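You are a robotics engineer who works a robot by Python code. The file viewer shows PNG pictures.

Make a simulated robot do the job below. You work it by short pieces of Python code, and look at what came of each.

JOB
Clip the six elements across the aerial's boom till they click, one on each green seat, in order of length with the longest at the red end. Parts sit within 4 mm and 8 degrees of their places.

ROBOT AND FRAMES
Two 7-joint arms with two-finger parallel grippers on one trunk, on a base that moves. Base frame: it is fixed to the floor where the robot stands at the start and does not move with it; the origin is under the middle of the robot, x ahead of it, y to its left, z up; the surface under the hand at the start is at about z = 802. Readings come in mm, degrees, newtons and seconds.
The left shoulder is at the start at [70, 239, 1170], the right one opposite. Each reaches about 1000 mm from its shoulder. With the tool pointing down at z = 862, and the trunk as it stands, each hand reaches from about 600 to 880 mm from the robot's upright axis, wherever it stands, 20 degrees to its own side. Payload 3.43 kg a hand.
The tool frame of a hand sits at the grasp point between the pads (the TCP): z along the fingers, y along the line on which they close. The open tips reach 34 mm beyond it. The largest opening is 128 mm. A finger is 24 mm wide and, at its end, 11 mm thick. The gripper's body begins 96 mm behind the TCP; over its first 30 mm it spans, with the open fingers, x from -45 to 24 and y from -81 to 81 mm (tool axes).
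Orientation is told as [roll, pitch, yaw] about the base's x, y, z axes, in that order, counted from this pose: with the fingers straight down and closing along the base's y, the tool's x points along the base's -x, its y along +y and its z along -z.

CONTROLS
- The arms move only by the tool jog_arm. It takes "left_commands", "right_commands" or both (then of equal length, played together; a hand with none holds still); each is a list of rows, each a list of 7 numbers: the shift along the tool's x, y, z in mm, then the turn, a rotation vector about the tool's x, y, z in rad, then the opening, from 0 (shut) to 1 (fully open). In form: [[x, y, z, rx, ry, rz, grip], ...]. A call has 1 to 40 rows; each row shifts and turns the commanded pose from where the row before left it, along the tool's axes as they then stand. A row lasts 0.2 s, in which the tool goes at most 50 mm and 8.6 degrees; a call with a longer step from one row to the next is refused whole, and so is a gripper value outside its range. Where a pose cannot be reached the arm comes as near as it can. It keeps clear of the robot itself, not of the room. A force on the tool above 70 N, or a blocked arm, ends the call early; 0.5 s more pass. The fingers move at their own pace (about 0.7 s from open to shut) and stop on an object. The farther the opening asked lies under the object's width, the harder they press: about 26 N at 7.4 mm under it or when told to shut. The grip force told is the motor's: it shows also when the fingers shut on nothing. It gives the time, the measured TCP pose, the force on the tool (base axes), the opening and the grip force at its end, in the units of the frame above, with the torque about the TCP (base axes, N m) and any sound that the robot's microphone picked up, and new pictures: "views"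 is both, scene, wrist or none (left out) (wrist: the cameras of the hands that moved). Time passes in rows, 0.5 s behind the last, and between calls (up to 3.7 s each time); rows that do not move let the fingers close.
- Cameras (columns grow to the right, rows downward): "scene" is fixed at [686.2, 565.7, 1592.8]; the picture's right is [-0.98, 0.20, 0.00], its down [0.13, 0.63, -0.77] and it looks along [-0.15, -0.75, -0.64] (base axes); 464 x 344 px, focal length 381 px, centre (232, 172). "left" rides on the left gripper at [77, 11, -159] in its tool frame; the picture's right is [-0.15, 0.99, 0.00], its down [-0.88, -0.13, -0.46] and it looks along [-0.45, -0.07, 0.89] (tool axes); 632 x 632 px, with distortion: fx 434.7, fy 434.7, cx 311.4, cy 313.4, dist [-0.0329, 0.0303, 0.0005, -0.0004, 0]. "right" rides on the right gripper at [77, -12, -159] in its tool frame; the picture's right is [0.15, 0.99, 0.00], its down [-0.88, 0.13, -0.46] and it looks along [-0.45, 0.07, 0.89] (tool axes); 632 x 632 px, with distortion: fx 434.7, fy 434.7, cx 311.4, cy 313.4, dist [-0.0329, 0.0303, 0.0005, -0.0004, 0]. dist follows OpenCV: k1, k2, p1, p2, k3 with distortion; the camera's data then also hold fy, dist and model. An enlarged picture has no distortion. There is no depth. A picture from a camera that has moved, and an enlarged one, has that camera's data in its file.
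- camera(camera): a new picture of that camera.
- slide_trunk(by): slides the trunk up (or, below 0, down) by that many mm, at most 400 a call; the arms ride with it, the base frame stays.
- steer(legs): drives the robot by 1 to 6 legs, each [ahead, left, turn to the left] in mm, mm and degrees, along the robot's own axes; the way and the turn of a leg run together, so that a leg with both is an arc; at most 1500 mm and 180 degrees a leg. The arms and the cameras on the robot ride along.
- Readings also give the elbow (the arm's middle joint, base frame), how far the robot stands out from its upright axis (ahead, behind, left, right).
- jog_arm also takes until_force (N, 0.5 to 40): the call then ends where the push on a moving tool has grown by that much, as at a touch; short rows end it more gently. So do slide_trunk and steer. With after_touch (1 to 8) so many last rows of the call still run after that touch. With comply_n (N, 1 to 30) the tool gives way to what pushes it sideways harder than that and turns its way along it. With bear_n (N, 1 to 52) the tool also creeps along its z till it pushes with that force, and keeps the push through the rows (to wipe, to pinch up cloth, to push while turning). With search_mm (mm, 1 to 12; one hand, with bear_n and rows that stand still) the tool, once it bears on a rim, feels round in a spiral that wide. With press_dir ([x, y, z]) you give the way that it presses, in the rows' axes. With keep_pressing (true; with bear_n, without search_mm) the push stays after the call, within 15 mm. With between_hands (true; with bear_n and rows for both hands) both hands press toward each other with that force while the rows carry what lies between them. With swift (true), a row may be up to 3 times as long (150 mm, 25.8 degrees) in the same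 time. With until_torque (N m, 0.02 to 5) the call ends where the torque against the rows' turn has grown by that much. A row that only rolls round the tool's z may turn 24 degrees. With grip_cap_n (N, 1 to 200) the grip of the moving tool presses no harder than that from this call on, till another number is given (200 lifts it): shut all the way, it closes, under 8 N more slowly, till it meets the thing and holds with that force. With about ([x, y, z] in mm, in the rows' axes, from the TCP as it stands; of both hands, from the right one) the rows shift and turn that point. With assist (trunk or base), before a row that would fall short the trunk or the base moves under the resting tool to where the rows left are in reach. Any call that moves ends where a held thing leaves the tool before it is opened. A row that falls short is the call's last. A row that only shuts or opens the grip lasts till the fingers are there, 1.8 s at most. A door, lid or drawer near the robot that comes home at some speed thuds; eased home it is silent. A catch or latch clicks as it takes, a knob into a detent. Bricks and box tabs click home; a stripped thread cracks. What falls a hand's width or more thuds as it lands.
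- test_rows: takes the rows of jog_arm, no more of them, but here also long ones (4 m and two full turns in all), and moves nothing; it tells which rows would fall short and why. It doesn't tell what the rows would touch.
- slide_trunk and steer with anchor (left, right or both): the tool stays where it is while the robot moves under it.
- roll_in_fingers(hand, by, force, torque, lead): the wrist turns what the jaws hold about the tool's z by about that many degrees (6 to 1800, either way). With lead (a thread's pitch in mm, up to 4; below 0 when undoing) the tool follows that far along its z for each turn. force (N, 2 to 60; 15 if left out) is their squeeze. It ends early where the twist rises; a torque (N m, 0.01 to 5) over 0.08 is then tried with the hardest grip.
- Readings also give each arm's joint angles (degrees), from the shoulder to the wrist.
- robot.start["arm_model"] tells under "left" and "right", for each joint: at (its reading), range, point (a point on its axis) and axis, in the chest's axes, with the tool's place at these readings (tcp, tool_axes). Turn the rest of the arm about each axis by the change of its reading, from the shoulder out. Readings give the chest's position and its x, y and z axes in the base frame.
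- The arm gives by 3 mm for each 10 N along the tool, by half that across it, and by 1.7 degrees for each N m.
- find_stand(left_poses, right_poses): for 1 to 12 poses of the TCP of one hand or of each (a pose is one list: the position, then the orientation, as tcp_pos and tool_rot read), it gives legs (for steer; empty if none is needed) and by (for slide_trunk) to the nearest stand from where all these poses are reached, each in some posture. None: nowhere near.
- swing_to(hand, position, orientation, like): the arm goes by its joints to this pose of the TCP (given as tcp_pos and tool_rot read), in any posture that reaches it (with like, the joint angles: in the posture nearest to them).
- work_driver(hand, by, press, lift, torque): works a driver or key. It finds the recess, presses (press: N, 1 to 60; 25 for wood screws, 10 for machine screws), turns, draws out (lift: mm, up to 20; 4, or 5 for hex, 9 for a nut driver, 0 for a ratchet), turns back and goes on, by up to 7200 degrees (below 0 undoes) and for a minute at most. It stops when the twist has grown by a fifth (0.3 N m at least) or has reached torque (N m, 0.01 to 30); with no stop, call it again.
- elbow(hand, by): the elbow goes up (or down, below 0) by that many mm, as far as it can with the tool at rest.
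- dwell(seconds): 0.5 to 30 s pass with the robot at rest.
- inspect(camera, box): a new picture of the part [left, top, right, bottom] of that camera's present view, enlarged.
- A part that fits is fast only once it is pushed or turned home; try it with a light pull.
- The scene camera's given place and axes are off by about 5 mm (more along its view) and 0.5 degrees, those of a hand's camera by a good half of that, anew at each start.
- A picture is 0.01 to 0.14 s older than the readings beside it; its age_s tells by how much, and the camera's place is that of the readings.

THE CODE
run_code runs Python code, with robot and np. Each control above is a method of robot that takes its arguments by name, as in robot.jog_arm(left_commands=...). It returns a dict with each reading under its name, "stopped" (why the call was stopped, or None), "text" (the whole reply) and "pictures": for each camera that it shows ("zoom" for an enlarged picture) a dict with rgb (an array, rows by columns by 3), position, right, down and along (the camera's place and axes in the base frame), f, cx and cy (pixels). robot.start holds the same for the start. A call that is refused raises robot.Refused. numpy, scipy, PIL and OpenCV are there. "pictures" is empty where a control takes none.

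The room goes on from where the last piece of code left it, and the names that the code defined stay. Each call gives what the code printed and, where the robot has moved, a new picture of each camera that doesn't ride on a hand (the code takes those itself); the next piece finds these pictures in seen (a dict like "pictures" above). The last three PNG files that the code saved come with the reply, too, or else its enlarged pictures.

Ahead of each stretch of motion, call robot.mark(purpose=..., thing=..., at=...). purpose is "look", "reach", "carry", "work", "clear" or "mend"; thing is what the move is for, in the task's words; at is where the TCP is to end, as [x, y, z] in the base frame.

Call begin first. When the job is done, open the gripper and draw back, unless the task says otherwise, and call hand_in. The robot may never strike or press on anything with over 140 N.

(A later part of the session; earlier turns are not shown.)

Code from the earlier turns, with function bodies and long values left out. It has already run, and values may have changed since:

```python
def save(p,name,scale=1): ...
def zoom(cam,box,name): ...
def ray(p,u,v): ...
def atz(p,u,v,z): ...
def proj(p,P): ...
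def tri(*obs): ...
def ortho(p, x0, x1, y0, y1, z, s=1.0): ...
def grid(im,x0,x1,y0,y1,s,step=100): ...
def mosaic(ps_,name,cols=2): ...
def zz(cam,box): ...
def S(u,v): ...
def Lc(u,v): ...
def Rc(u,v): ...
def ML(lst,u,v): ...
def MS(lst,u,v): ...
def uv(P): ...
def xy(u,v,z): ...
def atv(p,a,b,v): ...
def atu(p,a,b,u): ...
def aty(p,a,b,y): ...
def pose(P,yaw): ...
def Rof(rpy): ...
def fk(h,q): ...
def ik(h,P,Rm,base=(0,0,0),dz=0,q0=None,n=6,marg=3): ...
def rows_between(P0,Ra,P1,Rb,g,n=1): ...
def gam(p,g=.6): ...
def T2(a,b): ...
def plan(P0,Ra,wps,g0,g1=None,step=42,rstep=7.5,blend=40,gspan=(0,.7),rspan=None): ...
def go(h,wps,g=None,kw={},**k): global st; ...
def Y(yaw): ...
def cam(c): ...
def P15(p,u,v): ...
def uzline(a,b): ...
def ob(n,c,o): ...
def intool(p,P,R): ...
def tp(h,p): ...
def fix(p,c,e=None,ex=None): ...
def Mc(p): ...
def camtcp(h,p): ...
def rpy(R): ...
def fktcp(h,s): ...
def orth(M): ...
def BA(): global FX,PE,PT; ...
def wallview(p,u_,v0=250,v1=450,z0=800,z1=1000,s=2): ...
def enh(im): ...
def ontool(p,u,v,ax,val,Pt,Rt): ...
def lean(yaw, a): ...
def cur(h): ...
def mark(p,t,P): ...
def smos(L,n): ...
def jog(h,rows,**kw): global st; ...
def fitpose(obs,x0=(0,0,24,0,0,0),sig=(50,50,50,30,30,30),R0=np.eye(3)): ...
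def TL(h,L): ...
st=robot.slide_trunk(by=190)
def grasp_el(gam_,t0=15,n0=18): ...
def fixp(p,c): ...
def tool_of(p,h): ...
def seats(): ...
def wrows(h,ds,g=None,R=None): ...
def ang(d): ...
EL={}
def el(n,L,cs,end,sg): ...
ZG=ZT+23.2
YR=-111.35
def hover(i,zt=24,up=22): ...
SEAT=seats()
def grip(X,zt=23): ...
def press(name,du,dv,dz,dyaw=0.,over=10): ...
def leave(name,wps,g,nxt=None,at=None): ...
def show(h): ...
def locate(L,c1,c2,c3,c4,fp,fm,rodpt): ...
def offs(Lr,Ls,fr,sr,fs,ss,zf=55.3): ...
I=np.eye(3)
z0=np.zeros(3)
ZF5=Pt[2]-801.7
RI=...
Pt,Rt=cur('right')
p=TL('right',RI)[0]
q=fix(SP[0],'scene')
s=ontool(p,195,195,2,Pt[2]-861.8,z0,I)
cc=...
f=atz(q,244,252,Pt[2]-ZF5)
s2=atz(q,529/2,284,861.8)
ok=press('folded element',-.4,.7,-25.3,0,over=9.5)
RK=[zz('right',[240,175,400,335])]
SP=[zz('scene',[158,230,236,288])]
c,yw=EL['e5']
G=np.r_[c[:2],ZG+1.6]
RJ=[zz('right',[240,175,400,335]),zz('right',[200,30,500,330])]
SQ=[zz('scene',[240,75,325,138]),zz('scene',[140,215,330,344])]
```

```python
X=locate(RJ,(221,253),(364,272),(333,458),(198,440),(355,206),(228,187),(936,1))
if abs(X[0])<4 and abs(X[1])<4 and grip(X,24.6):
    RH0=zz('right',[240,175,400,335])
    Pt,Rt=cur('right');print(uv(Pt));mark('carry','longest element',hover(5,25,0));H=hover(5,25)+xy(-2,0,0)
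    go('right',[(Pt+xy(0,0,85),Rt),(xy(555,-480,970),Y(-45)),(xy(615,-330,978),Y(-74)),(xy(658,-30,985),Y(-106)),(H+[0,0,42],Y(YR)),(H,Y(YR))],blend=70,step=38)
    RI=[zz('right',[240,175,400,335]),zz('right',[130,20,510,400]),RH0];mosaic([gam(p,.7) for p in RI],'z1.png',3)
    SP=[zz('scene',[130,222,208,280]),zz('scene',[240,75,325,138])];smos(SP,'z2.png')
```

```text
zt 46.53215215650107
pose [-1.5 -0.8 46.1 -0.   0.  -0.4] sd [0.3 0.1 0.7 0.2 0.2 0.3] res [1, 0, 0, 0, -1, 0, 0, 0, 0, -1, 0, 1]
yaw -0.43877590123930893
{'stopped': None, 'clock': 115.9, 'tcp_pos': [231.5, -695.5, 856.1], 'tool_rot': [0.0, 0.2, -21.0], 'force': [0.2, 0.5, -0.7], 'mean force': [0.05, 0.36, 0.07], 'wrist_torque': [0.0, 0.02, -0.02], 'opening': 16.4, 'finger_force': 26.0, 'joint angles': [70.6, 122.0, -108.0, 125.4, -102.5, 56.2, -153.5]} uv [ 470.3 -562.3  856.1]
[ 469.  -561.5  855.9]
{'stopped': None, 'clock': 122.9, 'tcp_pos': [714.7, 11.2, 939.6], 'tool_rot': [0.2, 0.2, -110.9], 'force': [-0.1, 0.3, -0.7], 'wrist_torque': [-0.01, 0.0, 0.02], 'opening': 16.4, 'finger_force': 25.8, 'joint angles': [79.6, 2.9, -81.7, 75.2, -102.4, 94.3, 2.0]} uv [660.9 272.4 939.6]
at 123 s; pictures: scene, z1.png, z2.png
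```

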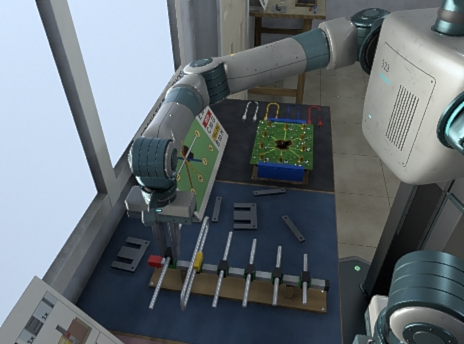

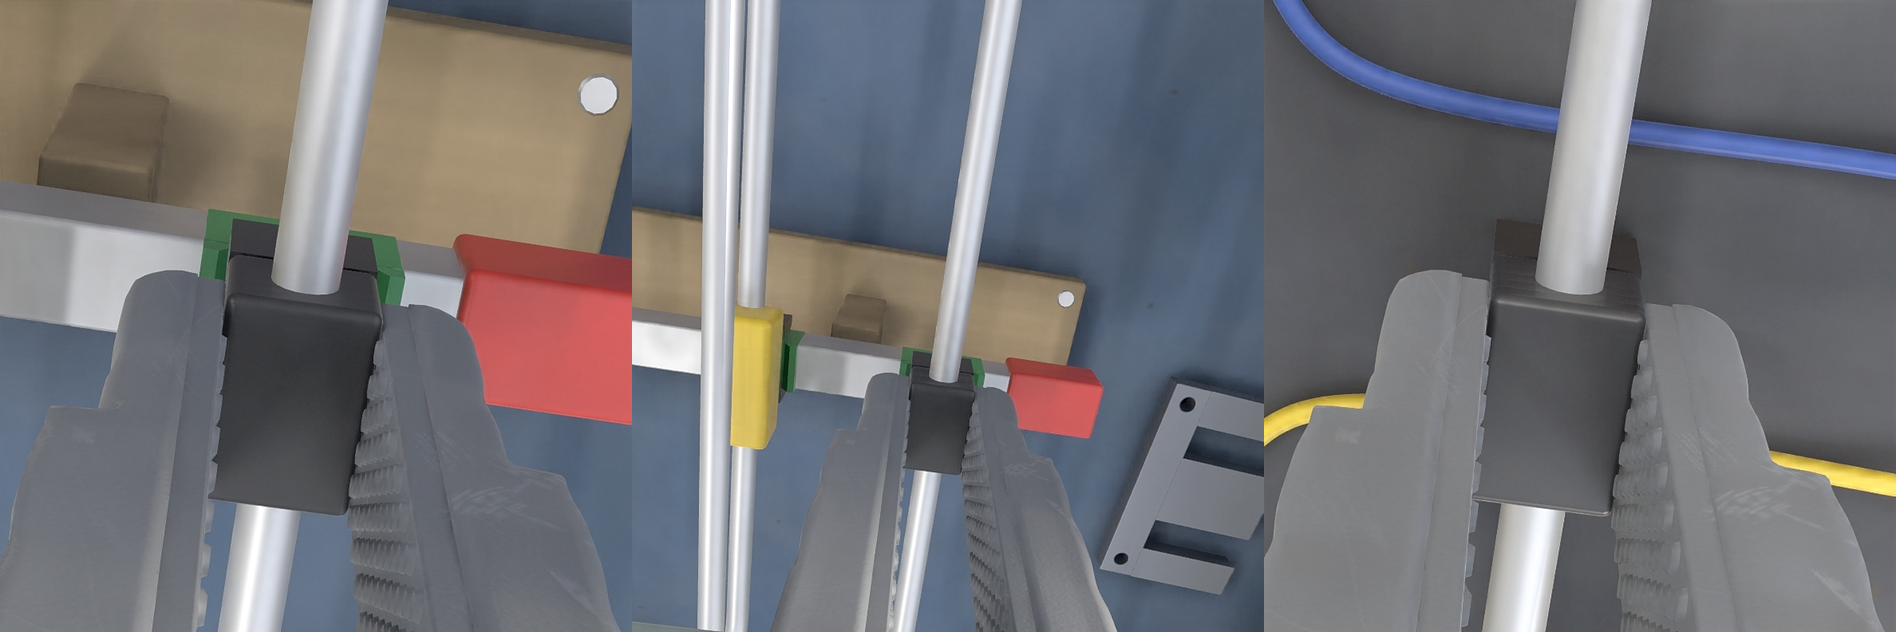

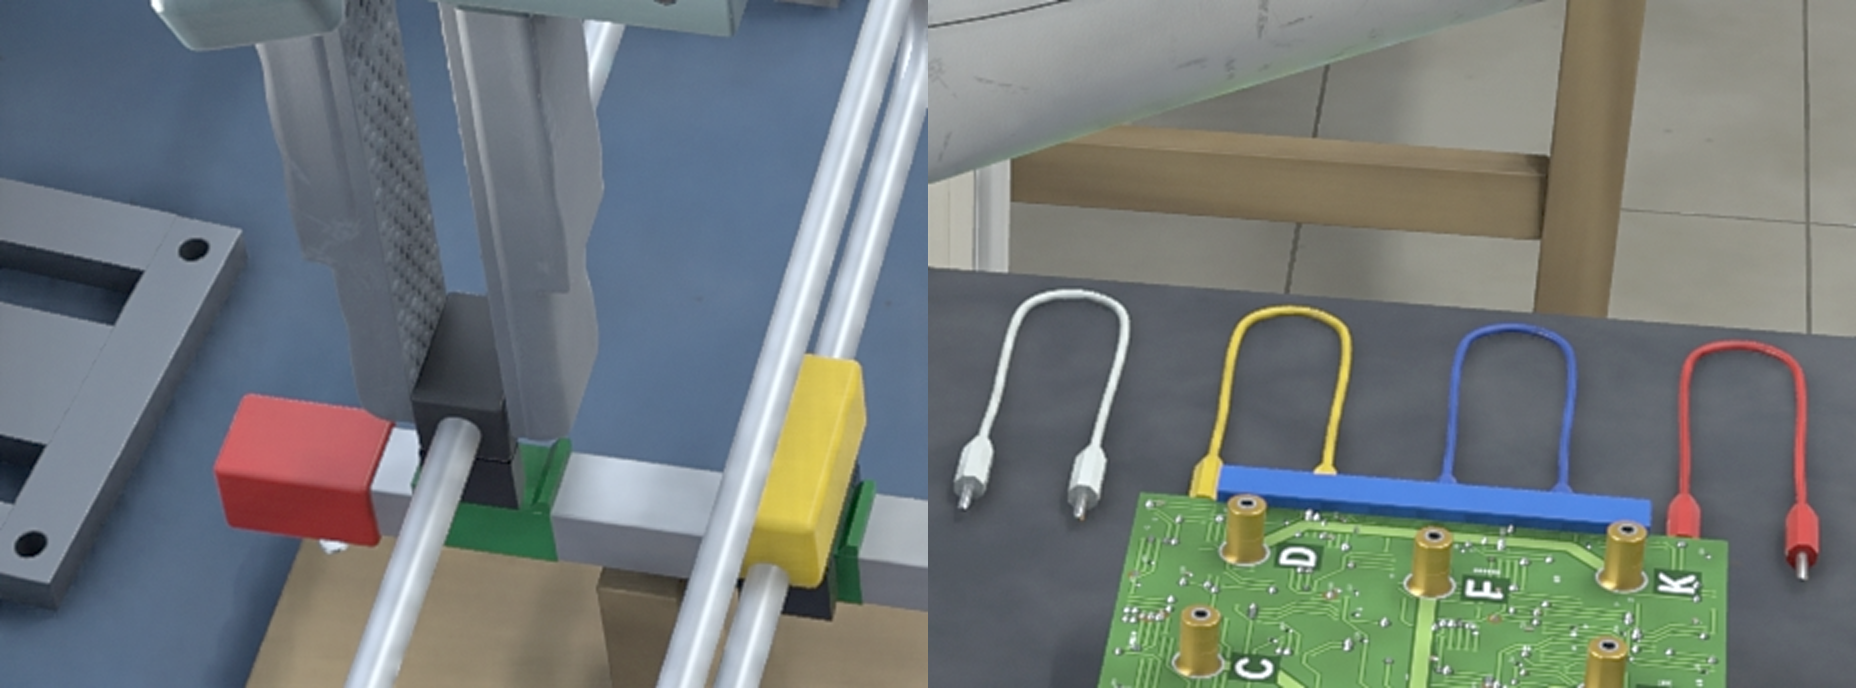

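```python
d=offs(RI,SP,[(233,218),(372,237)],[(209,209),(396,236)],[(519,510),(423,499)],[(558,561),(419,544)],zf=55)
assert abs(d[0])<4 and abs(d[1])<3
ok=press('longest element',d[0],d[1]-.3,d[2]+1,-.4,over=9.5);print(ok)
RK=[zz('right',[240,175,400,335])];mosaic([gam(p,.6) for p in RK],'z1.png',1)
```

```text
hand cam [  1.3  -0.9 -22.9] tcp [660.4 273.3 939.7] [0.19, 0.24, -110.94]
scene [  1.   -0.6 -22.9]
{'stopped': None, 'clock': 125.0, 'tcp_pos': [715.9, 9.9, 916.6], 'tool_rot': [0.3, 0.2, -111.5], 'force': [2.5, -1.7, 14.7], 'wrist_torque': [-0.12, 0.04, 0.0], 'opening': 16.4, 'finger_force': 26.2, 'joint angles': [77.9, 2.8, -82.8, 74.0, -103.8, 92.6, 1.6], 'heard': 'snap'} uv [662.5 271.6 916.6]
went [  1.3  -1.7 -22.4]
{'stopped': None, 'clock': 126.0, 'tcp_pos': [715.9, 9.9, 916.6], 'tool_rot': [0.3, 0.1, -111.5], 'force': [3.2, -0.7, -2.3], 'mean force': [2.82, -0.94, -1.22], 'wrist_torque': [-0.03, -0.08, -0.01], 'opening': 16.4, 'finger_force': 26.0, 'joint angles': [78.1, 2.9, -82.8, 74.6, -103.7, 92.7, 2.1]} uv [662.5 271.6 916.6]
went [  1.2  -1.7 -22.3] 9.585999999999999
True
at 126 s; pictures: scene, z1.png
```

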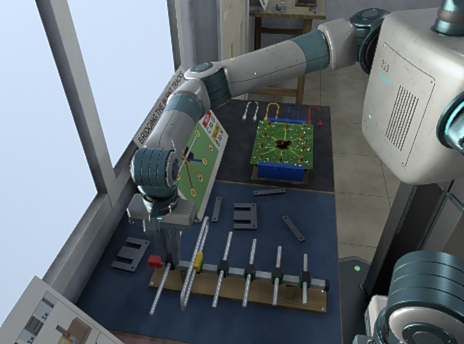

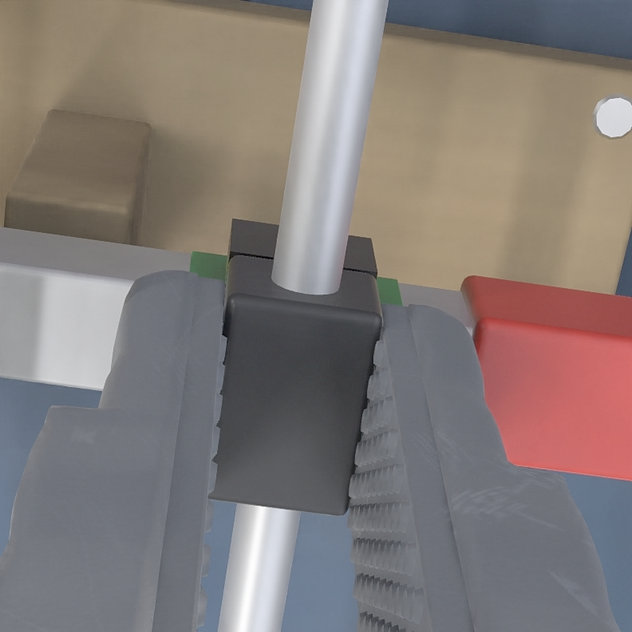

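```python
jog('right',[[0,0,-1.,0,0,0,0],[0]*7,[0]*7])
if st['right_mean force'][2]<-2 and not st.get('heard'):
    leave('longest element',[(xy(655,200,1020),Y(YR)),(xy(600,-20,1060),Y(YR))],.27)
SZ=[zz('scene',[135,200,335,344])];smos(SZ,'z1.png')
SZ2=[zz('scene',[140,238,218,296]),zz('scene',[200,245,278,303]),zz('scene',[255,250,333,308]),zz('scene',[120,60,340,225])];smos(SZ2,'z2.png')
save(cam('right'),'r.png')
```

```text
{'stopped': None, 'clock': 126.7, 'tcp_pos': [715.9, 9.9, 916.6], 'tool_rot': [0.2, 0.1, -111.5], 'force': [0.9, 0.3, -4.4], 'mean force': [1.79, -0.28, -3.35], 'wrist_torque': [-0.04, -0.04, 0.0], 'opening': 16.4, 'finger_force': 26.0, 'joint angles': [78.1, 2.9, -82.8, 74.5, -103.7, 92.7, 2.0]} uv [662.5 271.6 916.6]
{'stopped': None, 'clock': 129.6, 'tcp_pos': [549.2, -236.4, 1061.0], 'tool_rot': [0.2, -0.1, -111.4], 'force': [-0.3, 0.4, 0.4], 'wrist_torque': [0.01, 0.0, -0.01], 'opening': 35.0, 'finger_force': 0.1, 'joint angles': [90.9, 40.8, -78.9, 126.5, -82.7, 99.1, 17.8]} uv [ 597.6  -18.7 1061. ]
at 130 s; pictures: scene, z1.png, z2.png, r.png
```

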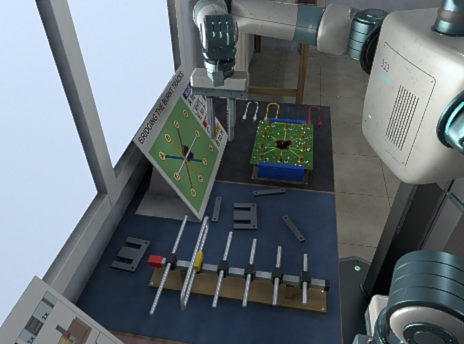

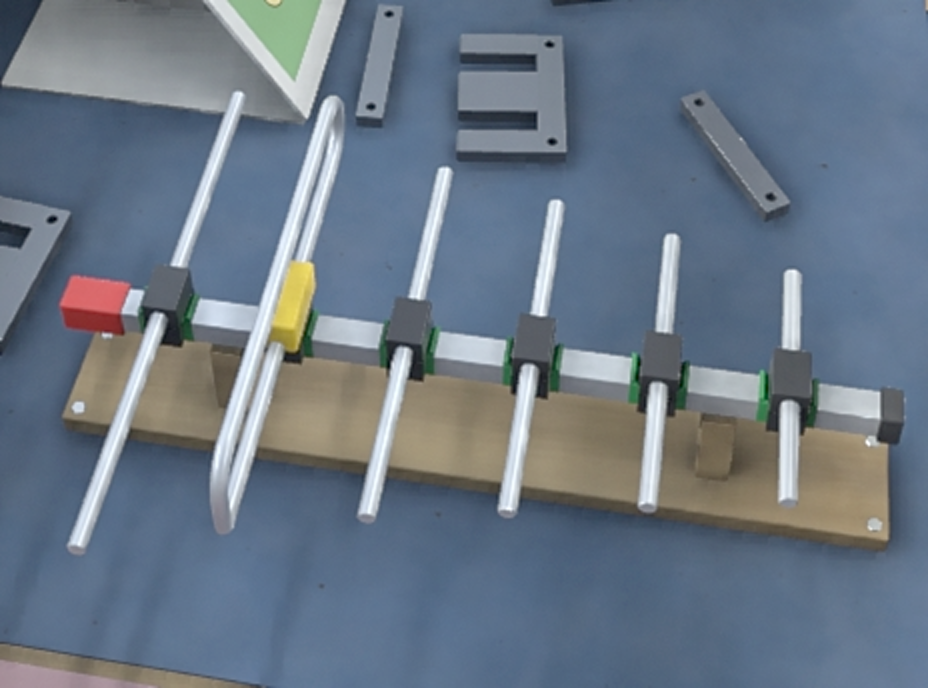

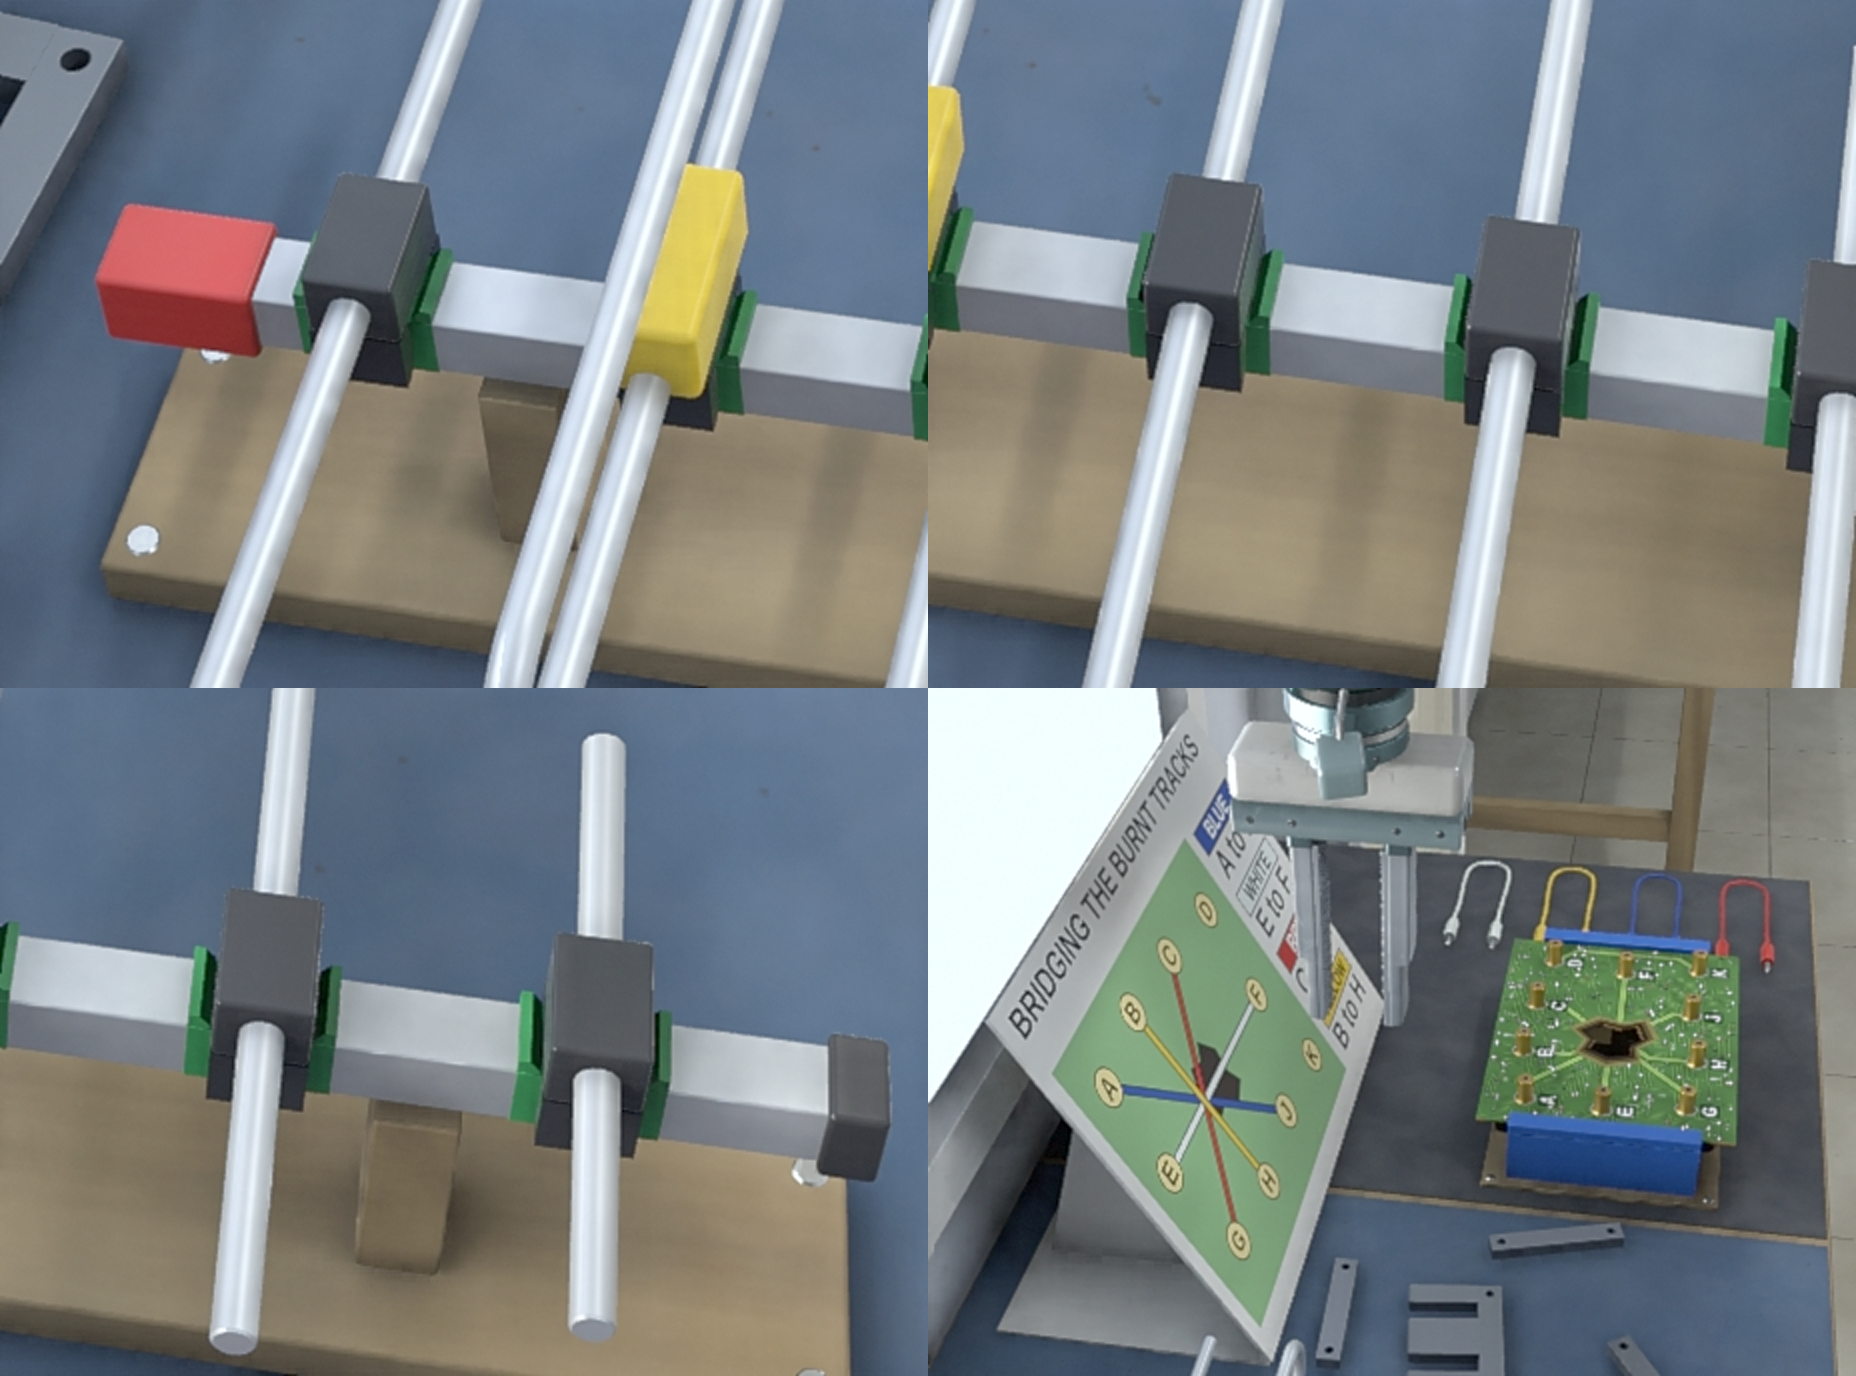

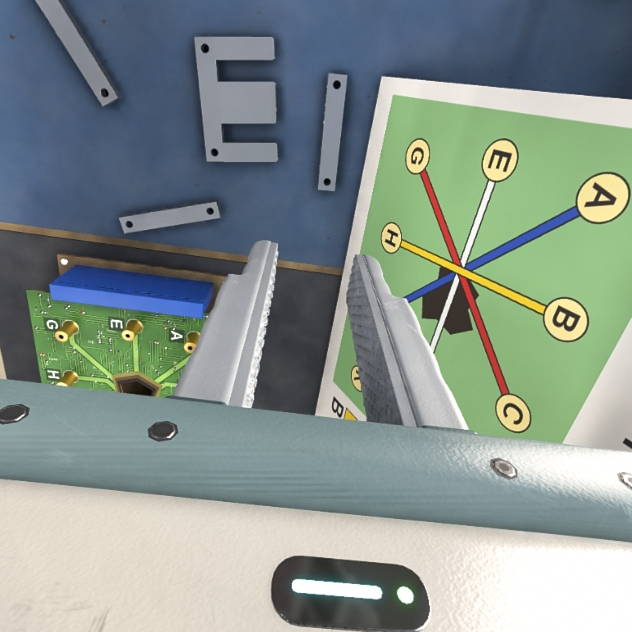

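```python
q=fix(SZ[0],'scene')
for i,(e0,e1_,z0_,z1_) in enumerate([((793,274),(788,500),884.5,884.5),((672,239),(648,507),884.5,884.5),((556,204),(507,512),884.5,884.5),((445,171),(367,517),884.5,884.5),((333,101),(224,528),916,891),((239,96),(75,549),884.5,884.5)]):
    A,B=uv(atz(q,e0[0]/2,e0[1]/2,z0_)),uv(atz(q,e1_[0]/2,e1_[1]/2,z1_))
    print(i+1,'len',round(np.linalg.norm((A-B)[:2])),'offset',((A+B)/2-uv(SEAT[i]))[:2],'angle',round(ang(B-A)-90,1))
print(st['left_opening'],st['right_opening'])
```

```text
1 len 124 offset [-0.3 -0.8] angle 0.4
2 len 149 offset [-0.1 -0.1] angle 0.3
3 len 175 offset [ 0.3 -0.4] angle 0.2
4 len 200 offset [ 0.1 -0.6] angle 0.1
5 len 229 offset [-0.3  3.5] angle 0.6
6 len 269 offset [ 0.6 -0.3] angle -0.1
42.2 35.0
at 130 s; pictures: none, as the robot has not moved
```

Request:
hand_in()

```text
Handed in.
```

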